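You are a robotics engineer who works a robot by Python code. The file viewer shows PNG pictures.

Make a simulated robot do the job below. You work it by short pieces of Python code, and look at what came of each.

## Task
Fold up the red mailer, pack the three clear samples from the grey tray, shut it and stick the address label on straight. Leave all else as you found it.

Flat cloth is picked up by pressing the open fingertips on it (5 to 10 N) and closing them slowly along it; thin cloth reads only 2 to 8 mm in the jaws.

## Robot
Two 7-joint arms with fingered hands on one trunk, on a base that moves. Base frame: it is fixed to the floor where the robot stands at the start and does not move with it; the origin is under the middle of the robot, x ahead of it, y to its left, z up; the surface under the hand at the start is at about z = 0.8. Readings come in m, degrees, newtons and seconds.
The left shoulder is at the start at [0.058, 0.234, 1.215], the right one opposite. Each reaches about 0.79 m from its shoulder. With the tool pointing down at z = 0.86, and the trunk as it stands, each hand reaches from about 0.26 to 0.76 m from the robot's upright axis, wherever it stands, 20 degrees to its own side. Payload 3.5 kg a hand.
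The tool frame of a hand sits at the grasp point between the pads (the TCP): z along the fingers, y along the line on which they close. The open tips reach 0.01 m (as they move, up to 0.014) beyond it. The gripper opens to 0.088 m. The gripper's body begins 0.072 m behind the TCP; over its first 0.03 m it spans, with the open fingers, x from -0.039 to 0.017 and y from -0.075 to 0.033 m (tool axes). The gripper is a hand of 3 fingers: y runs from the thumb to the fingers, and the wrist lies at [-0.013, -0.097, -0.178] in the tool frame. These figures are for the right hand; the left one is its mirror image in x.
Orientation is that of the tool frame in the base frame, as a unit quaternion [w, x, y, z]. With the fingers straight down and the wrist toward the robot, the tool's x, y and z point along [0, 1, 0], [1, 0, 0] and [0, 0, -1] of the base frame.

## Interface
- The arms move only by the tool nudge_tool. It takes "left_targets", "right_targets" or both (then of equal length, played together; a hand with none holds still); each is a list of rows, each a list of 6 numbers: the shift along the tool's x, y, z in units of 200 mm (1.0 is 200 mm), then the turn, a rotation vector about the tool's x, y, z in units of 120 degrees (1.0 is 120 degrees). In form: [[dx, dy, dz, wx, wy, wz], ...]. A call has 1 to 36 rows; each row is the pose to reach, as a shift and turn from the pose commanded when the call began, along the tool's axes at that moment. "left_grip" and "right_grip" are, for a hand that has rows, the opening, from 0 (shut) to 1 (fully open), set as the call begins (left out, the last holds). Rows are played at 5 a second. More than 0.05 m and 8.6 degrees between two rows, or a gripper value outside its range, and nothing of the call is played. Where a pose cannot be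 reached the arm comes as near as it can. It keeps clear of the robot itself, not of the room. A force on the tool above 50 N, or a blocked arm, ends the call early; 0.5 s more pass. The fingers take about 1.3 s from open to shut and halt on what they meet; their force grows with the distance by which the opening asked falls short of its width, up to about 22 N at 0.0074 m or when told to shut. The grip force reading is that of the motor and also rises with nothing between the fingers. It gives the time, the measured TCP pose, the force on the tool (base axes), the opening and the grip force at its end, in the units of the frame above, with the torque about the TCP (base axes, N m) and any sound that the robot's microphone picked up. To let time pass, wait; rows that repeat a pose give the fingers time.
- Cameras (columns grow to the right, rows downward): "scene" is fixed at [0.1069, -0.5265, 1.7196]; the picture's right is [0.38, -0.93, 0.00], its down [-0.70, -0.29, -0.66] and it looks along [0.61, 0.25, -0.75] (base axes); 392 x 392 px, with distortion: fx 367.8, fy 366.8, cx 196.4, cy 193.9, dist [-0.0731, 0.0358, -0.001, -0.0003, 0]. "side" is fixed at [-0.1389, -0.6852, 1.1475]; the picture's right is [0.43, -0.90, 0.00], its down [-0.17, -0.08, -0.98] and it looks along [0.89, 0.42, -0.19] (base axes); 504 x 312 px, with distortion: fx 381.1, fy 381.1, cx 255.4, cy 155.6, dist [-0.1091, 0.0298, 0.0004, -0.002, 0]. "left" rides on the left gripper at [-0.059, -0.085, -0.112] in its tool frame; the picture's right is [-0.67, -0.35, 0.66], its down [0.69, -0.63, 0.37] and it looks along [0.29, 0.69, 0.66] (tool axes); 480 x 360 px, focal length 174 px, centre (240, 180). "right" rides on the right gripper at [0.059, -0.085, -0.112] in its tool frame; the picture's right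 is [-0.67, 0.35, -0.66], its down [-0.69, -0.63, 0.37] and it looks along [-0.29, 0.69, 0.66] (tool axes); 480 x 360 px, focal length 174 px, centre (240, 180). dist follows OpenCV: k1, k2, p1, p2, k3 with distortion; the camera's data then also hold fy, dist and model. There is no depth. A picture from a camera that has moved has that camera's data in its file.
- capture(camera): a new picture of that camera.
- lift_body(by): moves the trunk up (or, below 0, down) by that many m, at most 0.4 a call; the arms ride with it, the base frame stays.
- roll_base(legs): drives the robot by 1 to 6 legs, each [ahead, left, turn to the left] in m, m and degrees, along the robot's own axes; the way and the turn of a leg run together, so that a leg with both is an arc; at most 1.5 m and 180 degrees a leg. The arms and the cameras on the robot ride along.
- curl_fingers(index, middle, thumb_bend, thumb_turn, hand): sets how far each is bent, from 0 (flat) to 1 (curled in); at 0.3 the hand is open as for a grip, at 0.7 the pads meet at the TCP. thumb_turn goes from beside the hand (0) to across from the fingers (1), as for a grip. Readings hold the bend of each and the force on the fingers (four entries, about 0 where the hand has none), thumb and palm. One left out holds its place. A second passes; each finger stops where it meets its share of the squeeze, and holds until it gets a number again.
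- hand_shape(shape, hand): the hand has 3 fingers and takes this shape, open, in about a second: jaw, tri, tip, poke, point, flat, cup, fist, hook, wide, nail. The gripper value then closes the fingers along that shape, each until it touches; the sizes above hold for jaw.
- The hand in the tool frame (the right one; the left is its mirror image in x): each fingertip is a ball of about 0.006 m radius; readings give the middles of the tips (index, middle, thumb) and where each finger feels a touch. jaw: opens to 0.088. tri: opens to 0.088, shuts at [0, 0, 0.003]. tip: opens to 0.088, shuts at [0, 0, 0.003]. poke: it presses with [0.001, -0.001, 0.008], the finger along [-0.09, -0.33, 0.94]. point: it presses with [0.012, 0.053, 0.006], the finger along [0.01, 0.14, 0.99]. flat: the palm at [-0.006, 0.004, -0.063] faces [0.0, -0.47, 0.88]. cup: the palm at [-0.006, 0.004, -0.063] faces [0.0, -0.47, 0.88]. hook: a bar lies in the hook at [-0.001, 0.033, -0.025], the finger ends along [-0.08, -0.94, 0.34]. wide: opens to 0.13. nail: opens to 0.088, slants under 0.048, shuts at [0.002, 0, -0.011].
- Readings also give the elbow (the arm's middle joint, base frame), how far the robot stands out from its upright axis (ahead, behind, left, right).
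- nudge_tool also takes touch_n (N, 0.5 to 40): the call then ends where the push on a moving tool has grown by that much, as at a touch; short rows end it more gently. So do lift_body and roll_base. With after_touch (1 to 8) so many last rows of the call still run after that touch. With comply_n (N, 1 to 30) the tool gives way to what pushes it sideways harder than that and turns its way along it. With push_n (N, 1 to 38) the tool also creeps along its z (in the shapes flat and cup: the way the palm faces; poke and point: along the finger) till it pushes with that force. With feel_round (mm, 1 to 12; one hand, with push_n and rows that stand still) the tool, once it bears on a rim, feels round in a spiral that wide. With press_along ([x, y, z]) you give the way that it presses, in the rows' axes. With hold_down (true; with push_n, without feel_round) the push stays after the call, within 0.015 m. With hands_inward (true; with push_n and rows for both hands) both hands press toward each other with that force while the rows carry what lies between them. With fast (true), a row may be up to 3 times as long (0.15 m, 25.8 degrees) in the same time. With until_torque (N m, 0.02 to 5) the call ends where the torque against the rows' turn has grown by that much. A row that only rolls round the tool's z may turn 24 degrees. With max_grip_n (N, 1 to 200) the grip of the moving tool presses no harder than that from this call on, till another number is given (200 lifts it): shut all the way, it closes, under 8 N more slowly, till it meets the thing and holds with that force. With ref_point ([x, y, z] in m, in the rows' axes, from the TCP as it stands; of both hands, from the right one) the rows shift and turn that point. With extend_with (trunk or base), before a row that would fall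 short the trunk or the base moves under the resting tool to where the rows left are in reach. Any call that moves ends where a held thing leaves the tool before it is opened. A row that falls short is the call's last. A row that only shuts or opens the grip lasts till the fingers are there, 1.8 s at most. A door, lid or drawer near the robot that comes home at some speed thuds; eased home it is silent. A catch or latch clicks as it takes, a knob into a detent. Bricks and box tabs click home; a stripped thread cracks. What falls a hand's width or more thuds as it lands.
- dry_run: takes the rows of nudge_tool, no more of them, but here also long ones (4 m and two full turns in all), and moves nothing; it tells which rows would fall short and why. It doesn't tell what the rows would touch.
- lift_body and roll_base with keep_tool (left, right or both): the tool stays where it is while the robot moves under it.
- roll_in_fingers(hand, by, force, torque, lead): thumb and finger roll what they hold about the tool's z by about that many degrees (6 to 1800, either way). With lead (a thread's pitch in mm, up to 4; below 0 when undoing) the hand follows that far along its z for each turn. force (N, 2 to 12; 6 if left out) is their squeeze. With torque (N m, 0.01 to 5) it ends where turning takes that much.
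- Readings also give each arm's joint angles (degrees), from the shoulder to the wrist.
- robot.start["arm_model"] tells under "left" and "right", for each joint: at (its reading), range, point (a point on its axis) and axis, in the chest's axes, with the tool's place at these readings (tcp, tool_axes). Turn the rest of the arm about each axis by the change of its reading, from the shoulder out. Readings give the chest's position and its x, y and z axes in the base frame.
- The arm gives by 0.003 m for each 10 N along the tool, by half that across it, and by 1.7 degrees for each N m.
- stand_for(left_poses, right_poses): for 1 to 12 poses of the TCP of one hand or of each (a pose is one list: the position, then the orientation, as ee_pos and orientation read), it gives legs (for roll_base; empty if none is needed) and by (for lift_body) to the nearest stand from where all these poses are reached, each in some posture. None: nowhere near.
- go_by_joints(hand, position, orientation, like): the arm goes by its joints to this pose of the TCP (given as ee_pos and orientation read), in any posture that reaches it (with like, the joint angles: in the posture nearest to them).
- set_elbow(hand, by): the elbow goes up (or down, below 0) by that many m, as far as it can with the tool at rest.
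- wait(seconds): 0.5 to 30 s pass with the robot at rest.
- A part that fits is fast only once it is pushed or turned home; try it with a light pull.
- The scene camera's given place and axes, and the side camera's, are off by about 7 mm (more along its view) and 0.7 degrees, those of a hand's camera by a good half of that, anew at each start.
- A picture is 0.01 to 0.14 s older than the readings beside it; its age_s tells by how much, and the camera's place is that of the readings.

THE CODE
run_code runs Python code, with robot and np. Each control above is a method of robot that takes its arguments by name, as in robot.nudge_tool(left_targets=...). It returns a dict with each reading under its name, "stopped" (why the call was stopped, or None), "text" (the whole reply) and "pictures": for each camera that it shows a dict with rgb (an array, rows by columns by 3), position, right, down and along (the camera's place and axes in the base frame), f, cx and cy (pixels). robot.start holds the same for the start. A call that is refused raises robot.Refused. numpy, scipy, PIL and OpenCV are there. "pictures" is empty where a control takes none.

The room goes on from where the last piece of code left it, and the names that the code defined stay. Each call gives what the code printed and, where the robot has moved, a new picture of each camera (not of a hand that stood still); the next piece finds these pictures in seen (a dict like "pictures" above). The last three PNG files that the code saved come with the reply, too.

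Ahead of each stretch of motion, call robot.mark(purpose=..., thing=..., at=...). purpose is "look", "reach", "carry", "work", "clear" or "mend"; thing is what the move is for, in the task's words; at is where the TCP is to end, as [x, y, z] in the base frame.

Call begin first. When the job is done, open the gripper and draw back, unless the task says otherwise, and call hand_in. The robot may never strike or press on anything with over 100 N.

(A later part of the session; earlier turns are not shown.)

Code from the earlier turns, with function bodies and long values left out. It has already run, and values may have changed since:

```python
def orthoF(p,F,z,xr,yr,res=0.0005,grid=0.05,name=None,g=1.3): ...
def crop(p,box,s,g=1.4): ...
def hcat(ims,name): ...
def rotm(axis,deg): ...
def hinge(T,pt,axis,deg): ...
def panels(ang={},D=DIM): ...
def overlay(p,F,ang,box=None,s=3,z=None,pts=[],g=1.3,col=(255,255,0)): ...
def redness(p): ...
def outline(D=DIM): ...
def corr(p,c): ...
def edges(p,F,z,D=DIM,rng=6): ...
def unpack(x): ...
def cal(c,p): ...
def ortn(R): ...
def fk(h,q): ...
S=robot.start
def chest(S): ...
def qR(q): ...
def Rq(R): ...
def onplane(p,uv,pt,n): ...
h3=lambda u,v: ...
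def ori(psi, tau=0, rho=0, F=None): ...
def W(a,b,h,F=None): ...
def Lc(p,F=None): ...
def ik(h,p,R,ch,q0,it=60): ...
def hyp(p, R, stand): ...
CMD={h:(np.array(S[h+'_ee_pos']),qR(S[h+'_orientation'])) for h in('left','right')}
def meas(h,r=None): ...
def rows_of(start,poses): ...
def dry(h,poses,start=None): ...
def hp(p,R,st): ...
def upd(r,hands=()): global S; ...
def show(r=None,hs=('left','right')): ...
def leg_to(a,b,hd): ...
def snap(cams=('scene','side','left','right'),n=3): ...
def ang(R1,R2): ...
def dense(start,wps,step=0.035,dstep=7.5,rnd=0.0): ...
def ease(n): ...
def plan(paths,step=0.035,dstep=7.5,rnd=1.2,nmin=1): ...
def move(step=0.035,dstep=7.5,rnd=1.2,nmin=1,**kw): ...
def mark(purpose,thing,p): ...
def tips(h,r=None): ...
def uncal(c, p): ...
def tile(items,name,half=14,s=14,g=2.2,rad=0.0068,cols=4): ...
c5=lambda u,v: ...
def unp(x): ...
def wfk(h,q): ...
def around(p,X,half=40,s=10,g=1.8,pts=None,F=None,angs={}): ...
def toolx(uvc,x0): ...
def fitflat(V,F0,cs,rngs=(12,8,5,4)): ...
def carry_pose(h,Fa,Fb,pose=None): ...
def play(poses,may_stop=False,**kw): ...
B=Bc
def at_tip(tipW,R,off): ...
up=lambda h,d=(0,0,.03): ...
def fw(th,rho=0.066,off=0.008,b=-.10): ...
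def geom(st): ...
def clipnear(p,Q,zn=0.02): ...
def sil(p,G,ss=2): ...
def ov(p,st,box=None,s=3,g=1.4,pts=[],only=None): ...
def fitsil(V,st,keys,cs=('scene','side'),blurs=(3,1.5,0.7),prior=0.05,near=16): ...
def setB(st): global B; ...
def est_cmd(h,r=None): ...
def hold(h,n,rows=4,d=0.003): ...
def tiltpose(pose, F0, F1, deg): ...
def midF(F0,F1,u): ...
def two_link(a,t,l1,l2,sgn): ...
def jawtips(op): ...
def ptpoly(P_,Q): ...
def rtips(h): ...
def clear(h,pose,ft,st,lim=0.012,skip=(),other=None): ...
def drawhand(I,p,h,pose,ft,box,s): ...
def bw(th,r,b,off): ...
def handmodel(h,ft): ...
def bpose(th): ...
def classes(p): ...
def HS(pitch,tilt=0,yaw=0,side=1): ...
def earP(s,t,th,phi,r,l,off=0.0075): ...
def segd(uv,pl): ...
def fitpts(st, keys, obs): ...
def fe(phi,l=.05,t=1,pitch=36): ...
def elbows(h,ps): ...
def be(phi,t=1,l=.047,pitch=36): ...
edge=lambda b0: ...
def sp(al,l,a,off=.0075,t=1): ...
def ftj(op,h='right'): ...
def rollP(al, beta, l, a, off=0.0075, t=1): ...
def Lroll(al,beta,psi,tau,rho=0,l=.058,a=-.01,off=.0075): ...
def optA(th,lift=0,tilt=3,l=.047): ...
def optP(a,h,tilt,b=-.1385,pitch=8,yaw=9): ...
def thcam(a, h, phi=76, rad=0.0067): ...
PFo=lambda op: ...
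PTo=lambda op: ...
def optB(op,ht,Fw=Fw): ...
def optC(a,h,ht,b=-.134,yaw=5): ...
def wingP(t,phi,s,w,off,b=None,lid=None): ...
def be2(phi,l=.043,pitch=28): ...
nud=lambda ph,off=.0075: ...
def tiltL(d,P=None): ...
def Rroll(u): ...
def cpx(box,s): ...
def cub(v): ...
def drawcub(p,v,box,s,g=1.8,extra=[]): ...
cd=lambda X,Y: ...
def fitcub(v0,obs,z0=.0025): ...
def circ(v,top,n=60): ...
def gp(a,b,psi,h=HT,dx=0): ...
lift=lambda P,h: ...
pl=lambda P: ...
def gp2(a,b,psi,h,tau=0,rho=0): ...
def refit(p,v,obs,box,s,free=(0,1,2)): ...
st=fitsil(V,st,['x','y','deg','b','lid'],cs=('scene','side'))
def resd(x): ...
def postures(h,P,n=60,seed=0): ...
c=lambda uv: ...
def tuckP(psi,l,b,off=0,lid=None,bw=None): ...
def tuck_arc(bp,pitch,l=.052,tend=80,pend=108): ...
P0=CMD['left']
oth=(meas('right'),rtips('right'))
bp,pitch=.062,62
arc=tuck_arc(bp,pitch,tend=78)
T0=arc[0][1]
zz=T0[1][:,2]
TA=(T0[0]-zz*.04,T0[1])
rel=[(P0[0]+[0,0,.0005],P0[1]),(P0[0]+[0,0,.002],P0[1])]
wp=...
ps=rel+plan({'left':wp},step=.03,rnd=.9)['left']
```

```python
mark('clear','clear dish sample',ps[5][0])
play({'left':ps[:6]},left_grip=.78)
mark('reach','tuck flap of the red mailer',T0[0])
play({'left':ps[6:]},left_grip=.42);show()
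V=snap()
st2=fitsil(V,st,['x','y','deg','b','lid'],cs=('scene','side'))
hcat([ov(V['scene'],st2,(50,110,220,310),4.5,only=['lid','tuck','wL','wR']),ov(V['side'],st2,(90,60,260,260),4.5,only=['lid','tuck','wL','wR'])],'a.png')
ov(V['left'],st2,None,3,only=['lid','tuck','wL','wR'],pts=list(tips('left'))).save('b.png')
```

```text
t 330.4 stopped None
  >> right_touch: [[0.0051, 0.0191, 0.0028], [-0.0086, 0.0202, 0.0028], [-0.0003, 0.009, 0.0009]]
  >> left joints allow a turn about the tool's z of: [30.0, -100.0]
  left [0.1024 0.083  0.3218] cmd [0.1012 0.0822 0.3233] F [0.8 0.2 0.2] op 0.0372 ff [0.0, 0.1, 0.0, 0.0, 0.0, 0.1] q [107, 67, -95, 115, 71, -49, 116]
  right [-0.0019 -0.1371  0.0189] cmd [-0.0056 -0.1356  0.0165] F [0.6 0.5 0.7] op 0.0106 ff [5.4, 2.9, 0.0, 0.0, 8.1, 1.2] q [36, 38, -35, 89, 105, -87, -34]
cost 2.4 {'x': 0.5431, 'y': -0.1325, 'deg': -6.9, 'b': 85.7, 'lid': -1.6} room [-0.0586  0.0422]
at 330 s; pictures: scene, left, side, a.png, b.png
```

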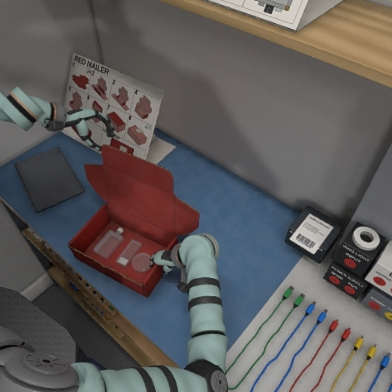

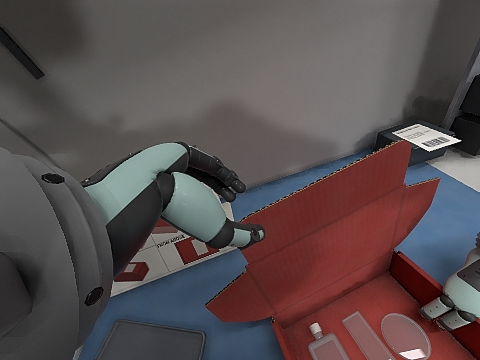

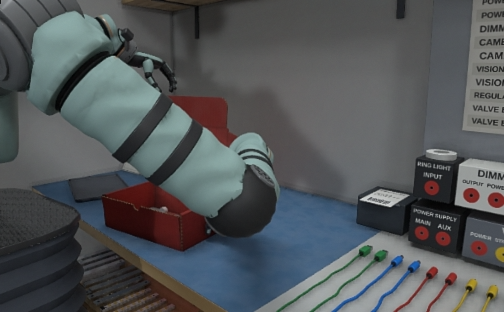

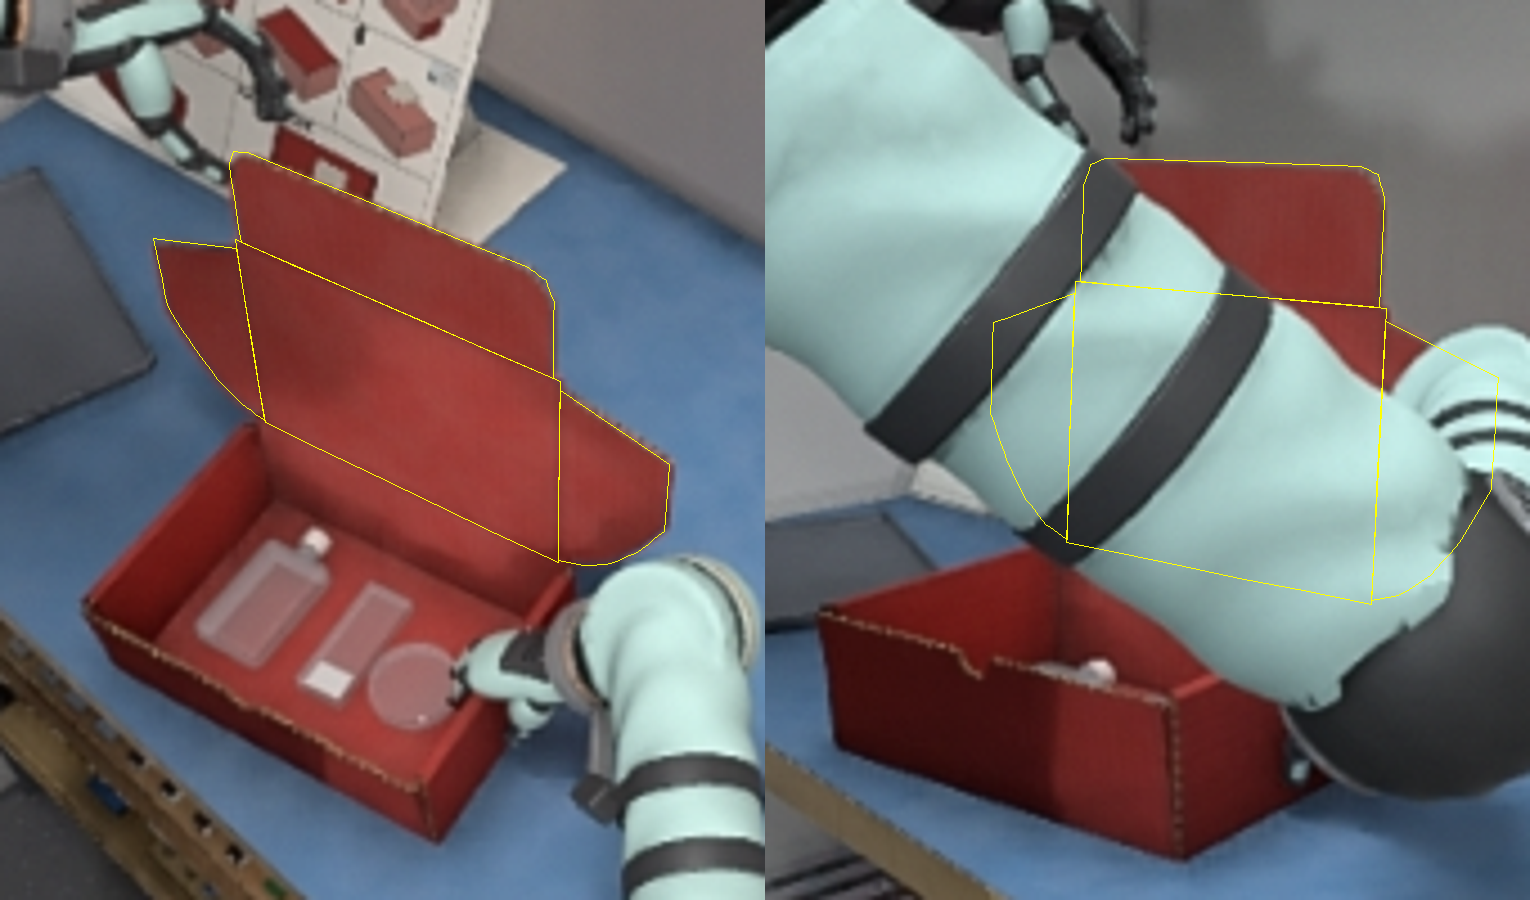

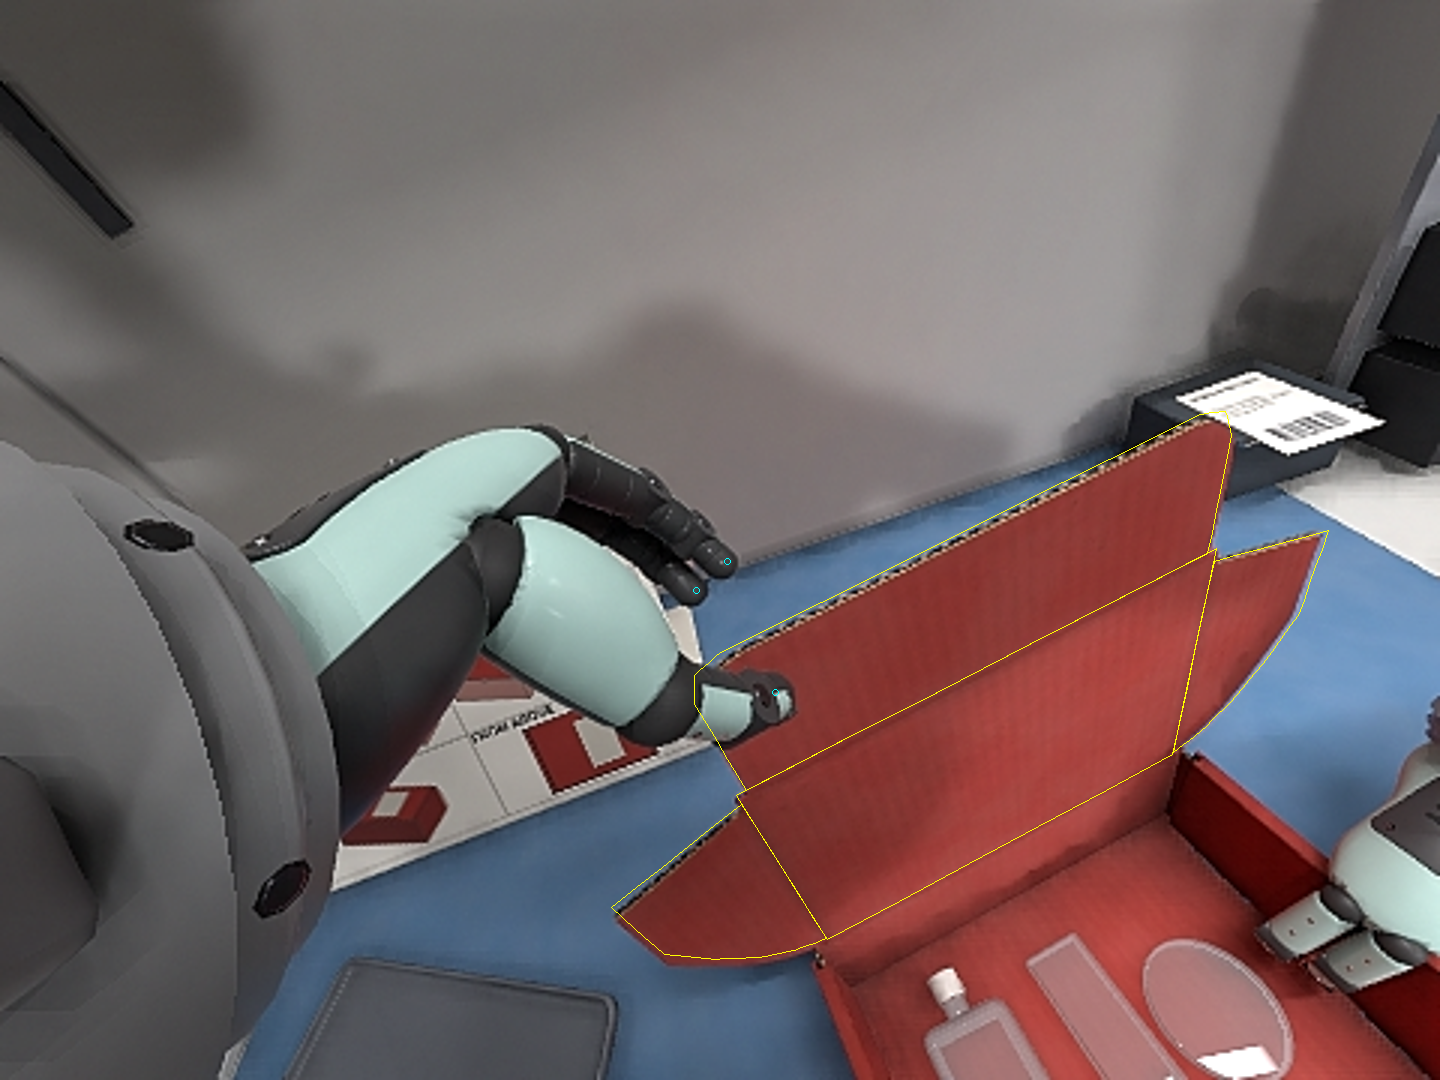

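```python
LABV=[V['left']]
mark('work','hold the red mailer down',meas('right')[0])
CMD['right']=meas('right');hold('right',18,rows=4,d=.003);show(hs=('right',))
mark('reach','tuck flap of the red mailer',T0[0])
CMD['left']=meas('left')
T1=(T0[0]+B.v([-.0015,0,-.0015]),T0[1])
move(left=[T1],step=.012)
play({'left':[T1]*7},left_grip=0,max_grip_n=200);show();print(S['left_fingertips'])
V=snap()
hcat([ov(V['scene'],st,(50,110,220,310),4.5,only=['lid','tuck','wL','wR']),ov(V['left'],st,(140,100,460,360),3.4,only=['lid','tuck','wL','wR'])],'a.png')
```

```text
t 331.3 stopped None
  >> left_mean force: [0.46, 0.14, -0.17]
  >> right_mean force: [-0.53, -2.44, 18.8]
  >> right_still pressing with: 18
  >> right_touch: [[0.0052, 0.0187, 0.0027], [-0.009, 0.0188, 0.0022], [0.0011, 0.0091, 0.0012]]
  >> right joints allow a turn about the tool's z of: [140.0, -200.0]
  right [-0.0024 -0.137   0.016 ] cmd [-0.0024 -0.1367  0.0103] F [-0.3 -1.7 18.9] op 0.0111 ff [6.4, 2.2, 0.0, 0.0, 12.6, 12.2] q [36, 37, -35, 88, 105, -86, -36]
t 335.6 stopped None
  >> left_mean force: [-0.03, -0.14, 0.07]
  >> left_touch: [[-0.0057, 0.0012, 0.0027], [0.0083, -0.0002, 0.0011], [-0.0004, -0.0027, 0.002]]
  >> right_mean force: [-1.13, -2.55, 17.83]
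  >> right_still pressing with: 18
  >> right_touch: [[0.0048, 0.019, 0.0029], [-0.0086, 0.0191, 0.0019], [0.0004, 0.0101, 0.0018]]
  >> left joints allow a turn about the tool's z of: [360.0, -100.0]
  left [0.1024 0.0636 0.287 ] cmd [0.1046 0.0634 0.2868] F [-0.  -0.8  0.1] op 0.0 ff [14.0, 4.8, 0.1, 0.0, 19.0, 0.0] q [102, 62, -94, 113, 63, -50, 123]
  right [-0.0023 -0.1371  0.016 ] cmd [-0.0024 -0.1367  0.0103] F [-1.6 -2.8 17.4] op 0.0113 ff [6.5, 2.2, 0.0, 0.0, 12.2, 12.1] q [36, 38, -35, 88, 105, -86, -35]
[[-0.005, 0.0026, 0.0043], [0.0085, 0.0029, 0.002], [-0.0012, -0.0056, 0.0026]]
at 336 s; pictures: scene, left, side, a.png
```

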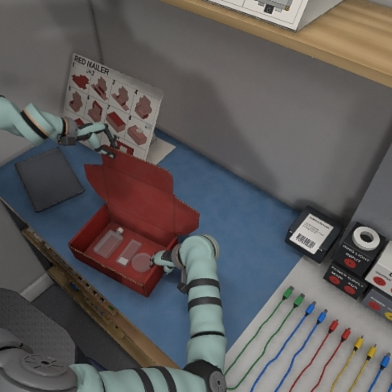

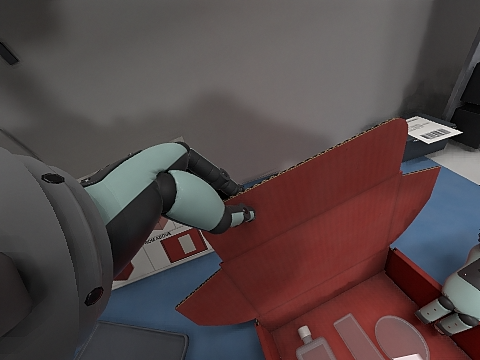

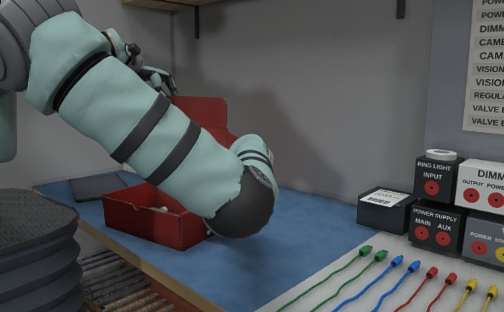

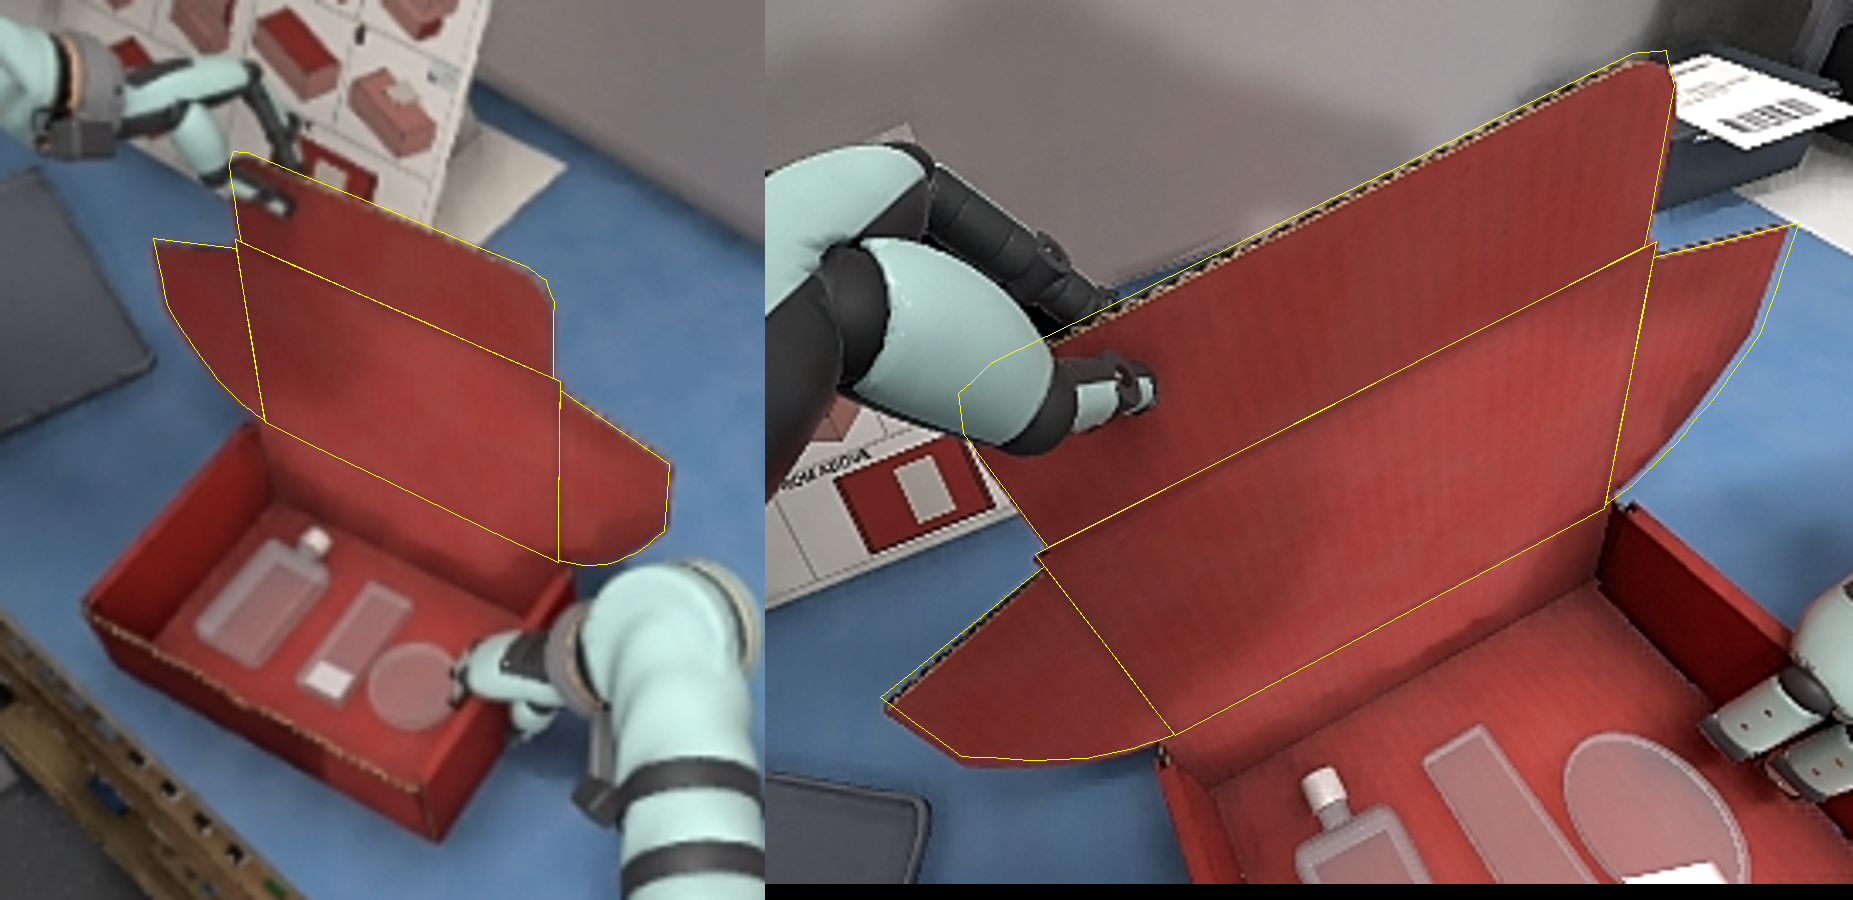

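```python
CMD['left']=meas('left')
off3=np.array([0,-.0014,.003])
Pp=CMD['left'][0]+CMD['left'][1]@off3;print(Lc(Pp))
lp=float(np.linalg.norm((Lc(Pp)-Lc(tuckP(0,0,0)))[[0,2]]));bp=float(Lc(Pp)[1]);dC=Pp-tuckP(0,lp,bp);print(lp,bp,dC@B.R)
def tpose(psi,tau=None,l=None):
    tau=np.interp(psi,[0,16,40,70,108],[8,34,53,67,78]) if tau is None else tau
    return at_tip(tuckP(psi,lp if l is None else l,bp)+dC*np.interp(psi,[0,90],[1,.6]),HS(pitch,-tau,0,-1),off3)
mark('work','fold the tuck flap of the red mailer',tpose(108)[0])
play({'left':[tpose(x) for x in (2,5,8,12,16,21,26,32,38,43,46)]},may_stop=True);show();print(S['left_fingertips'])
V=snap()
s1=fitsil(V,{**st,'tuck':46},['b','lid','tuck'],cs=('scene','side'))
hcat([ov(V['scene'],s1,(50,110,220,310),4.5,only=['lid','tuck','wL','wR']),ov(V['left'],s1,(100,40,460,360),2.8,only=['lid','tuck','wL','wR'])],'a.png')
```

```text
[0.1014 0.0622 0.2842]
0.05020039840479356 0.0622 [-4.89133905e-03  2.26847314e-05  2.72544545e-04]
t 338.1 stopped None
  >> left_touch: [[-0.0062, 0.0022, 0.0013], [0.0073, -0.0001, 0.0016], [-0.0023, -0.0026, 0.0025]]
  >> right_still pressing with: 18
  >> right_touch: [[0.0046, 0.0193, 0.0035], [-0.0087, 0.0186, 0.0028], [0.0013, 0.0102, 0.0008]]
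  >> left joints allow a turn about the tool's z of: [170.0, -100.0]
  left [0.0639 0.0646 0.2783] cmd [0.0635 0.0636 0.2752] F [-1.7 -0.7  6.9] op 0.0 ff [18.9, 5.3, 0.0, 0.0, 21.9, 0.0] q [76, 58, -90, 130, -6, -87, 152]
  right [-0.0024 -0.137   0.016 ] cmd [-0.0024 -0.1367  0.0103] F [ 1.3 -1.  16.9] op 0.0113 ff [6.4, 2.4, 0.1, 0.0, 11.9, 12.4] q [36, 38, -35, 89, 105, -86, -35]
[[-0.0049, 0.0037, 0.0036], [0.0085, 0.0029, 0.002], [-0.0019, -0.0056, 0.002]]
cost 2.5 {'b': 85.9, 'lid': -0.1, 'tuck': 40.3} room [-0.0586  0.0422]
at 338 s; pictures: scene, left, side, a.png
```

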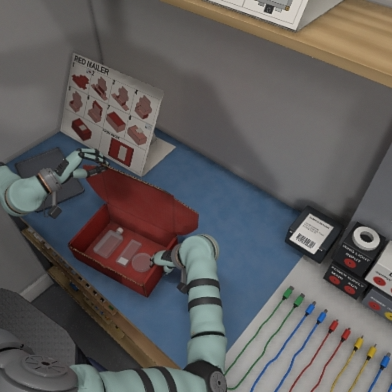

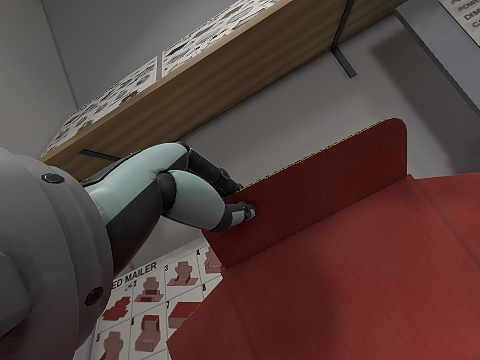

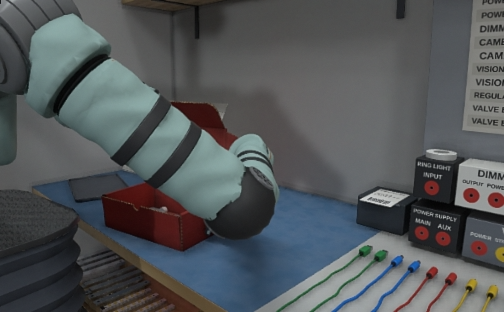

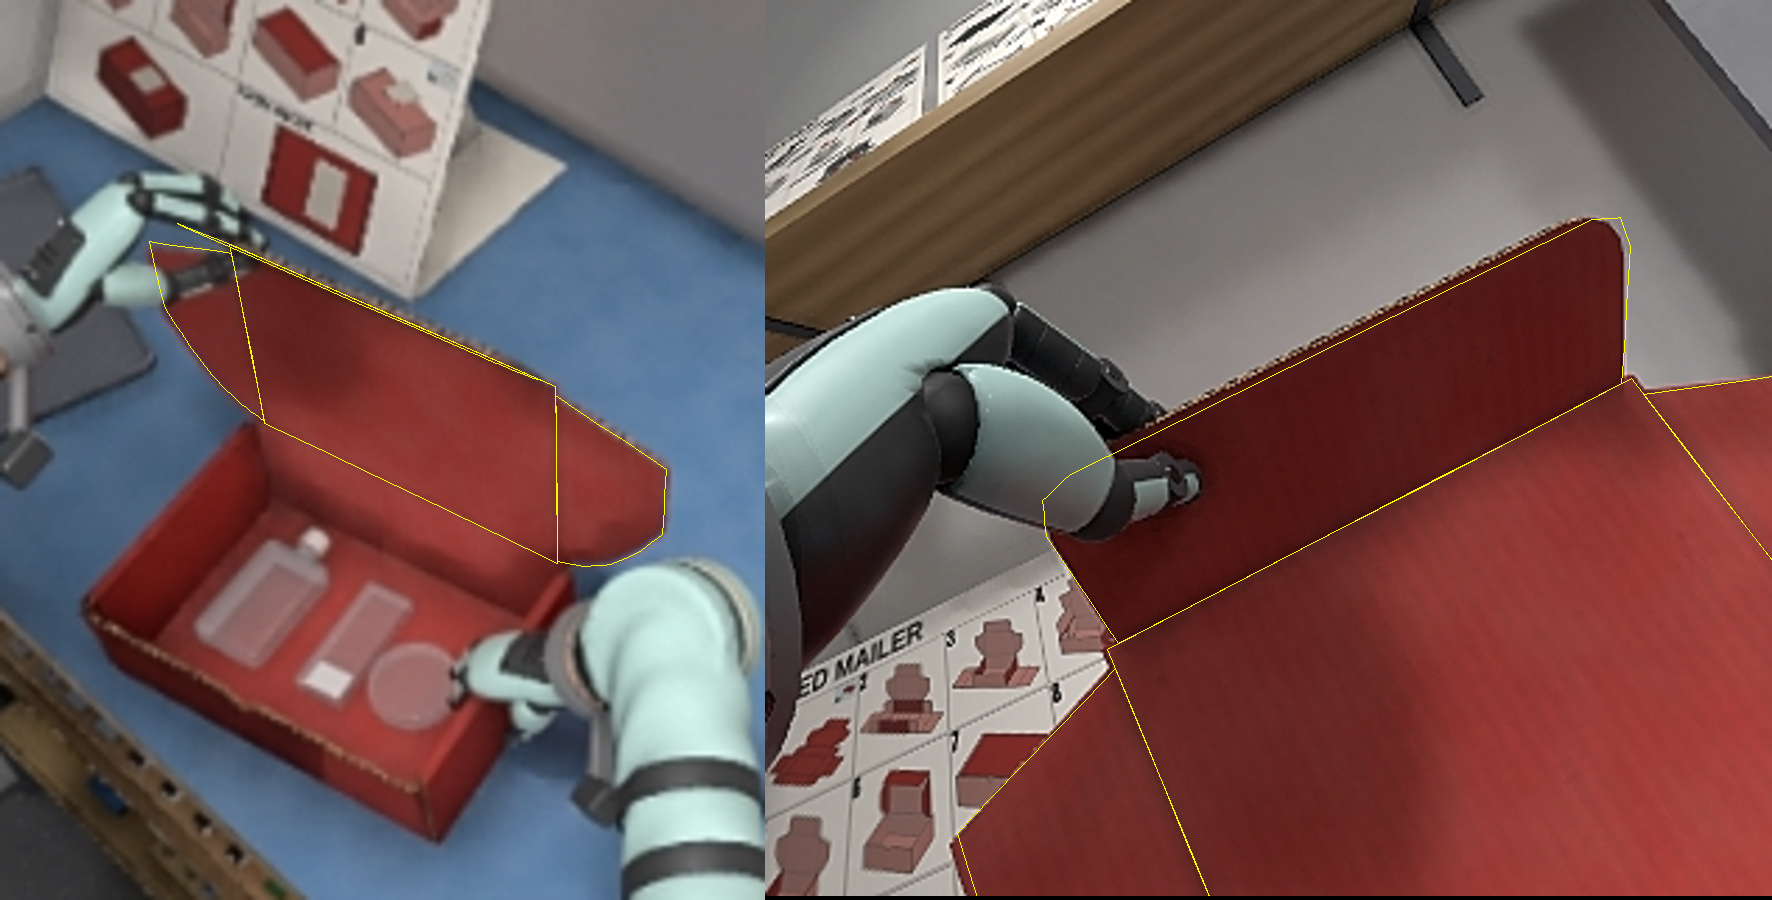

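```python
play({'left':[tpose(x) for x in (51,59,68,77,86,94,101,106,108)]},may_stop=True);show();print(S['left_fingertips'],np.array(S['left_ft_torque'])@B.R)
V=snap()
s1=fitsil(V,{**st,'tuck':104},['b','lid','tuck'],cs=('scene','side'))
hcat([ov(V['scene'],s1,(50,110,220,310),4.5,only=['lid','tuck','wL','wR']),ov(V['left'],s1,(100,40,460,360),2.8,only=['lid','tuck','wL','wR'])],'a.png')
ov(V['side'],s1,(90,60,260,260),4.5,only=['lid','tuck','wL','wR']).save('b.png')
```

```text
t 340.2 stopped None
  >> left_touch: [[-0.0043, -0.0005, 0.0037], [0.0142, 0.0032, 0.0074], [0.001, -0.0049, 0.0011]]
  >> right_still pressing with: 18
  >> right_touch: [[0.0054, 0.0194, 0.0036], [-0.0087, 0.0188, 0.0018], [0.0009, 0.0107, 0.0015]]
  >> left joints allow a turn about the tool's z of: [210.0, -110.0]
  left [0.048  0.0629 0.2302] cmd [0.0469 0.0636 0.2255] F [-0.8 -3.6  7.6] op 0.0 ff [14.6, 11.9, 0.0, 0.0, 19.1, 0.0] q [61, 49, -94, 115, -40, -97, 159]
  right [-0.0024 -0.1371  0.0159] cmd [-0.0024 -0.1367  0.0103] F [ 0.3 -0.5 16.1] op 0.0113 ff [6.7, 2.4, 0.0, 0.0, 11.6, 12.8] q [36, 38, -35, 88, 105, -86, -35]
[[-0.0056, 0.0024, 0.0031], [0.0113, 0.0047, 0.0027], [0.0005, -0.0065, 0.0026]] [-0.00221983 -0.23193765 -0.02      ]
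cost 1.7 {'b': 86.0, 'lid': -3.7, 'tuck': 104.0} room [-0.0586  0.0422]
at 340 s; pictures: scene, left, side, a.png, b.png
```

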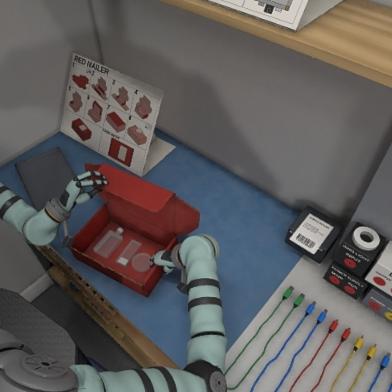

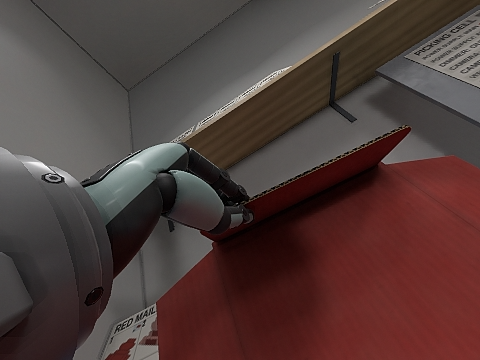

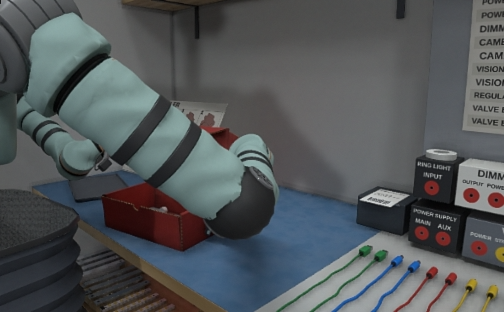

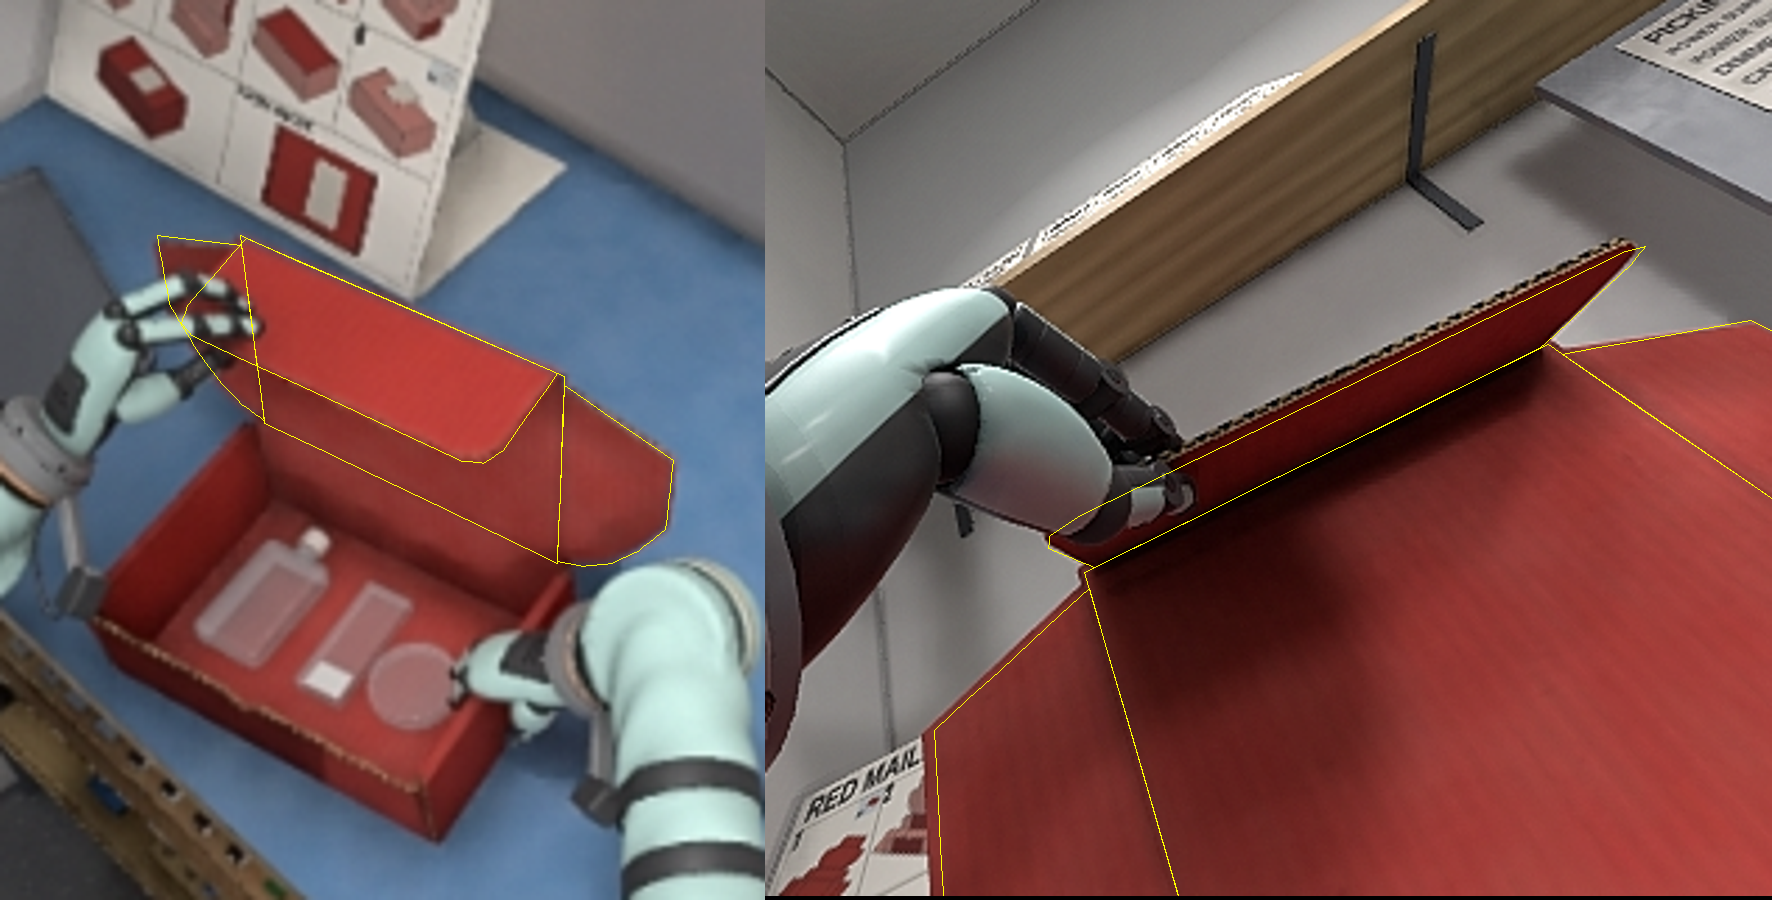

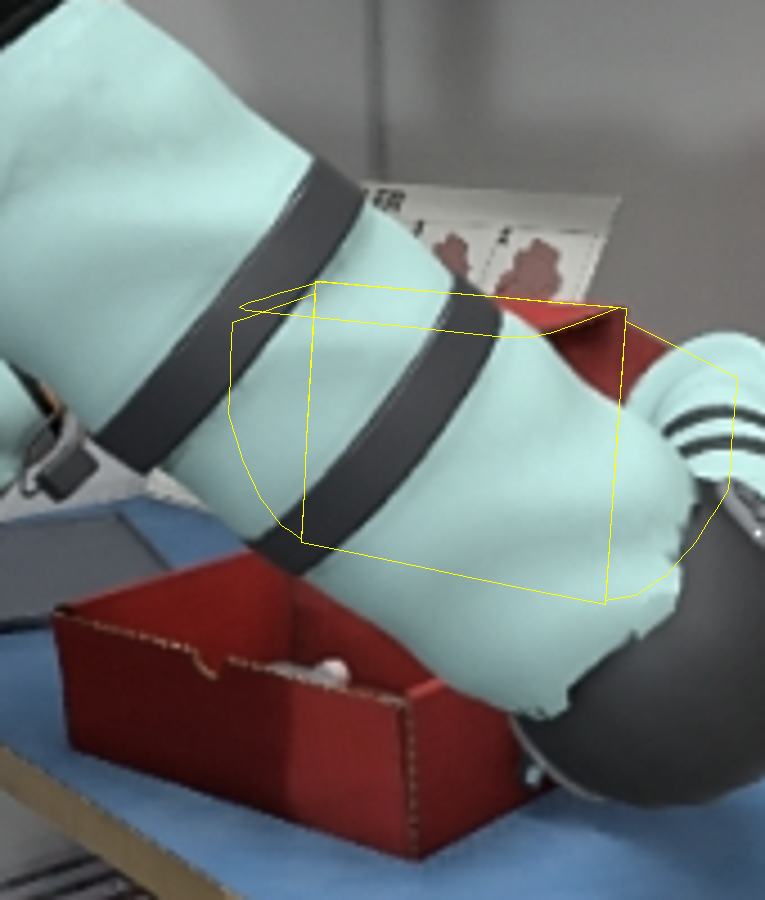

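```python
IDXL=np.array([-.005,.049,.002]);IDXR=np.array([.005,.049,.002])
def wpose(t,phi,s=.062,w=.048,off=-.007,pit=25,yaw=None,b=None,lid=None):
    yaw=np.interp(phi,[0,45,90,160,175],[-8,0,10,28,30]) if yaw is None else yaw
    R=HS(pit,0,yaw,-t);return at_tip(wingP(t,phi,s,w,off,b,lid),R,IDXL if t==1 else IDXR)
P0=CMD['left'];oth=(meas('right'),rtips('right'))
W0=wpose(1,0,off=-.013);W0b=wpose(1,0,w=.092,off=-.016)
rel=[(P0[0]+[0,0,.003],P0[1]),(P0[0]+[0,0,.006],P0[1]),(P0[0]+B.v([-.003,.004,.009]),P0[1])]
wp=[(W(.035,.10,.238),HS(56,-72,0,-1)),(W(.03,.17,.215),HS(42,-45,-3,-1)),(W(.04,.215,.17),HS(30,-12,-6,-1)),W0b,W0]
C0=CMD['left'];CMD['left']=rel[-1];ps=rel+plan({'left':wp},step=.028,dstep=7.5,rnd=.9)['left'];CMD['left']=C0
sT={**st,'tuck':58}
stroke=[(x,wpose(1,x)) for x in (0,10,22,35,50,65,80,95,110,124,137,148,157,163)]
E=elbows('left',ps+[P for _,P in stroke])
for P,e in zip(ps,E): print(Lc(P[0]),clear('left',P,ftj(.088),sT,.014,other=oth),e[1].round(),round(e[2],3))
for (x,P),e in zip(stroke,E[len(ps):]): print(x,Lc(P[0]),clear('left',P,ftj(.088),{**sT,'wL':x},.012,other=oth),e[1].round(),Lc(e[0]).round(2),round(e[2],3))
print(dry('left',ps+[P for _,P in stroke][::2]+[stroke[-1][1]])['text'])
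```

```text
[0.0469 0.0636 0.2285] {'index/tuck': 14, 'indextip/tuck': -5, 'middle/tuck': 6, 'middletip/tuck': -3} [ 61.  49. -94. 115. -39. -97. 158.] 0.0
[0.0469 0.0636 0.2315] {'indextip/tuck': -2, 'middle/tuck': 8, 'middletip/tuck': -1} [ 62.  49. -94. 115. -39. -97. 158.] 0.0
[0.0439 0.0676 0.2345] {'indextip/tuck': 0, 'middle/tuck': 12, 'middletip/tuck': 1} [ 61.  50. -94. 117. -39. -97. 158.] 0.0
[0.0395 0.0835 0.2362] {'indextip/tuck': 2, 'middletip/tuck': 2} [ 62.  55. -95. 120. -40. -94. 161.] 0.0
[0.0352 0.105  0.2352] {'indextip/tuck': 1, 'middletip/tuck': 4} [ 64.  62. -97. 123. -41. -87. 166.] 0.0
[0.0334 0.122  0.2308] {'indextip/tuck': 3, 'middletip/tuck': 13} [ 65.  67. -98. 125. -42. -80. 171.] 0.0
[0.0323 0.138  0.2255] {} [ 57.  72. -88. 126. -47. -65. 171.] 0.0
[0.0311 0.154  0.2203] {} [ 46.  76. -74. 126. -51. -49. 171.] 0.0
[0.0308 0.1682 0.214 ] {} [ 35.  77. -59. 125. -54. -34. 171.] 0.0
[0.032 0.179 0.206] {} [ 28.  76. -49. 122. -55. -21. 171.] 0.0
[0.034  0.1881 0.1969] {'middletip/wL': 12} [ 25.  75. -43. 120. -54. -11. 171.] 0.0
[0.036  0.1972 0.1878] {'indextip/wL': 11, 'middletip/wL': 12} [ 23.  74. -40. 116. -53.  -1. 171.] 0.0
[0.038  0.2062 0.1788] {'indextip/wL': 12} [ 23.  74. -38. 112. -52.   8. 171.] 0.0
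[0.0423 0.2128 0.1677] {'indextip/wL': 14} [ 25.  72. -38. 107. -51.  16. 171.] 0.0
[0.0505 0.2146 0.1529] {} [ 28.  70. -41. 101. -49.  24. 171.] 0.0
[0.0567 0.2054 0.1417] {'indextip/wL': 12} [ 32.  68. -46.  97. -47.  26. 171.] 0.0
[0.0572 0.183  0.1387] {'indextip/wL': 7, 'middletip/wL': 10} [ 38.  68. -53.  98. -41.  22. 171.] 0.0
[0.0563 0.1706 0.1388] {'index/wL': 14, 'indextip/wL': 6, 'middletip/wL': 8} [ 40.  68. -57.  99. -38.  18. 171.] 0.0
0 [0.0504 0.1706 0.1394] {'index/wL': 9, 'indextip/wL': 0, 'middletip/wL': 2} [ 40.  69. -57. 101. -38.  17. 171.] [-0.24  0.51  0.31] 0.0
10 [0.0417 0.1697 0.1397] {'index/wL': 12, 'indextip/wL': 0, 'middletip/wL': 3} [ 38.  70. -57. 104. -36.  13. 171.] [-0.24  0.51  0.31] 0.0
22 [0.0315 0.1667 0.1399] {'indextip/wL': 0, 'middletip/wL': 3} [ 37.  71. -58. 108. -33.   7. 171.] [-0.25  0.52  0.31] 0.0
35 [0.021  0.1611 0.1401] {'indextip/wL': -1, 'middletip/wL': 4} [ 36.  72. -59. 112. -31.   0. 171.] [-0.25  0.52  0.31] 0.0
50 [0.0105 0.1518 0.1402] {'indextip/wL': -1, 'middletip/wL': 5} [ 35.  72. -60. 117. -28.  -8. 171.] [-0.26  0.52  0.31] 0.0
65 [0.0023 0.1396 0.1398] {'indextip/wL': -2, 'middletip/wL': 5} [ 34.  71. -61. 120. -25. -17. 171.] [-0.26  0.52  0.31] 0.0
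80 [-0.003   0.1256  0.1392] {'indextip/wL': -2, 'middletip/wL': 5} [ 34.  69. -63. 123. -23. -26. 171.] [-0.25  0.51  0.3 ] 0.0
95 [-0.005   0.1105  0.1381] {'indextip/wL': -2, 'middletip/wL': 4} [ 34.  65. -64. 125. -20. -35. 170.] [-0.25  0.5   0.28] 0.0
110 [-0.0034  0.0949  0.1367] {'indextip/wL': -2, 'middletip/wL': 4} [ 34.  61. -65. 125. -18. -43. 170.] [-0.24  0.49  0.26] 0.0
124 [0.0011 0.081  0.135 ] {'indextip/wL': -3, 'middletip/wL': 2} [ 33.  56. -65. 124. -18. -50. 169.] [-0.24  0.48  0.24] 0.0
137 [0.0078 0.0693 0.1333] {'indextip/wL': -3, 'middletip/wL': 1} [ 33.  52. -64. 123. -18. -55. 169.] [-0.24  0.46  0.22] 0.0
148 [0.0151 0.0606 0.1317] {'indextip/wL': -3, 'middletip/wL': 0} [ 33.  48. -64. 121. -18. -59. 169.] [-0.24  0.45  0.21] 0.0
157 [0.0221 0.0545 0.1303] {'indextip/wL': -3, 'middletip/wL': -1} [ 33.  45. -64. 119. -19. -61. 169.] [-0.23  0.43  0.2 ] 0.0
163 [0.027  0.0512 0.1294] {'indextip/lid': 11, 'middletip/lid': 11, 'indextip/wL': -3, 'middletip/wL': -1} [ 33.  44. -63. 118. -19. -62. 169.] [-0.23  0.43  0.2 ] 0.0
every row is in reach
left fingertips at the last pose, as now bent (base frame): [[0.581, -0.088, 0.934], [0.585, -0.08, 0.92], [0.573, -0.087, 0.927]]
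at 340 s; pictures: scene, side
```

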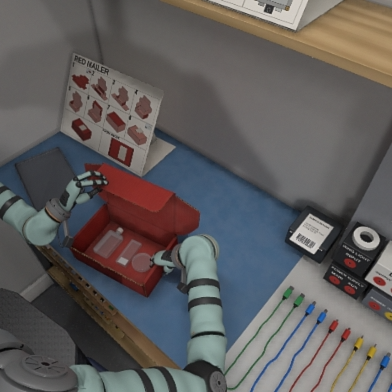

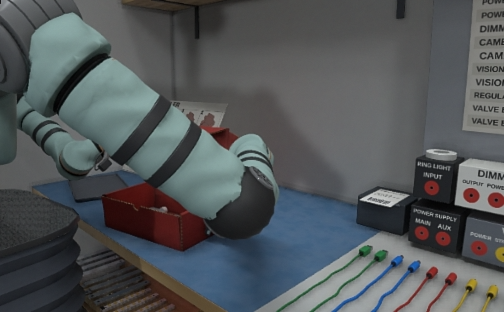

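```python
mark('clear','tuck flap of the red mailer',ps[5][0])
mark('reach','left wing of the lid',W0[0])
play({'left':ps},left_grip=1.0);show();print(S['left_fingertips'],Lc(tips('left')))
V=snap()
s1=fitsil(V,{**st,'tuck':58},['x','y','deg','b','lid','tuck','wL'],cs=('scene','side'))
hcat([ov(V['scene'],s1,(50,110,220,310),4.5,only=['lid','tuck','wL','wR']),ov(V['left'],s1,(100,40,460,360),2.8,only=['lid','tuck','wL','wR'],pts=list(tips('left')))],'a.png')
```

```text
t 344.4 stopped None
  >> right_still pressing with: 18
  >> right_touch: [[0.005, 0.0192, 0.003], [-0.0085, 0.0196, 0.0019], [0.0013, 0.01, 0.0014]]
  >> left joints allow a turn about the tool's z of: [110.0, -50.0]
  left [0.0592 0.1753 0.1394] cmd [0.0563 0.1706 0.1388] F [ 0.3 -0.2 -0.5] op 0.0829 ff [0.0, 0.1, 0.0, 0.0, 0.0, 0.0] q [42, 69, -60, 99, -30, 18, 164]
  right [-0.0021 -0.1367  0.0158] cmd [-0.0024 -0.1367  0.0103] F [-1.3 -3.  17.2] op 0.0115 ff [5.3, 1.8, 0.0, 0.0, 12.4, 13.9] q [36, 37, -35, 88, 105, -86, -35]
[[-0.0046, 0.0499, 0.0024], [0.0102, 0.0502, 0.0033], [-0.0005, -0.0492, 0.0011]] [[0.1083 0.1649 0.1396]
 [0.1085 0.1703 0.1258]
 [0.0103 0.1803 0.1423]]
cost 3.1 {'x': 0.5433, 'y': -0.1324, 'deg': -6.6, 'b': 85.4, 'lid': -0.6, 'tuck': 55.2, 'wL': 2.5} room [-0.0585  0.0424]
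at 344 s; pictures: scene, left, side, a.png
```

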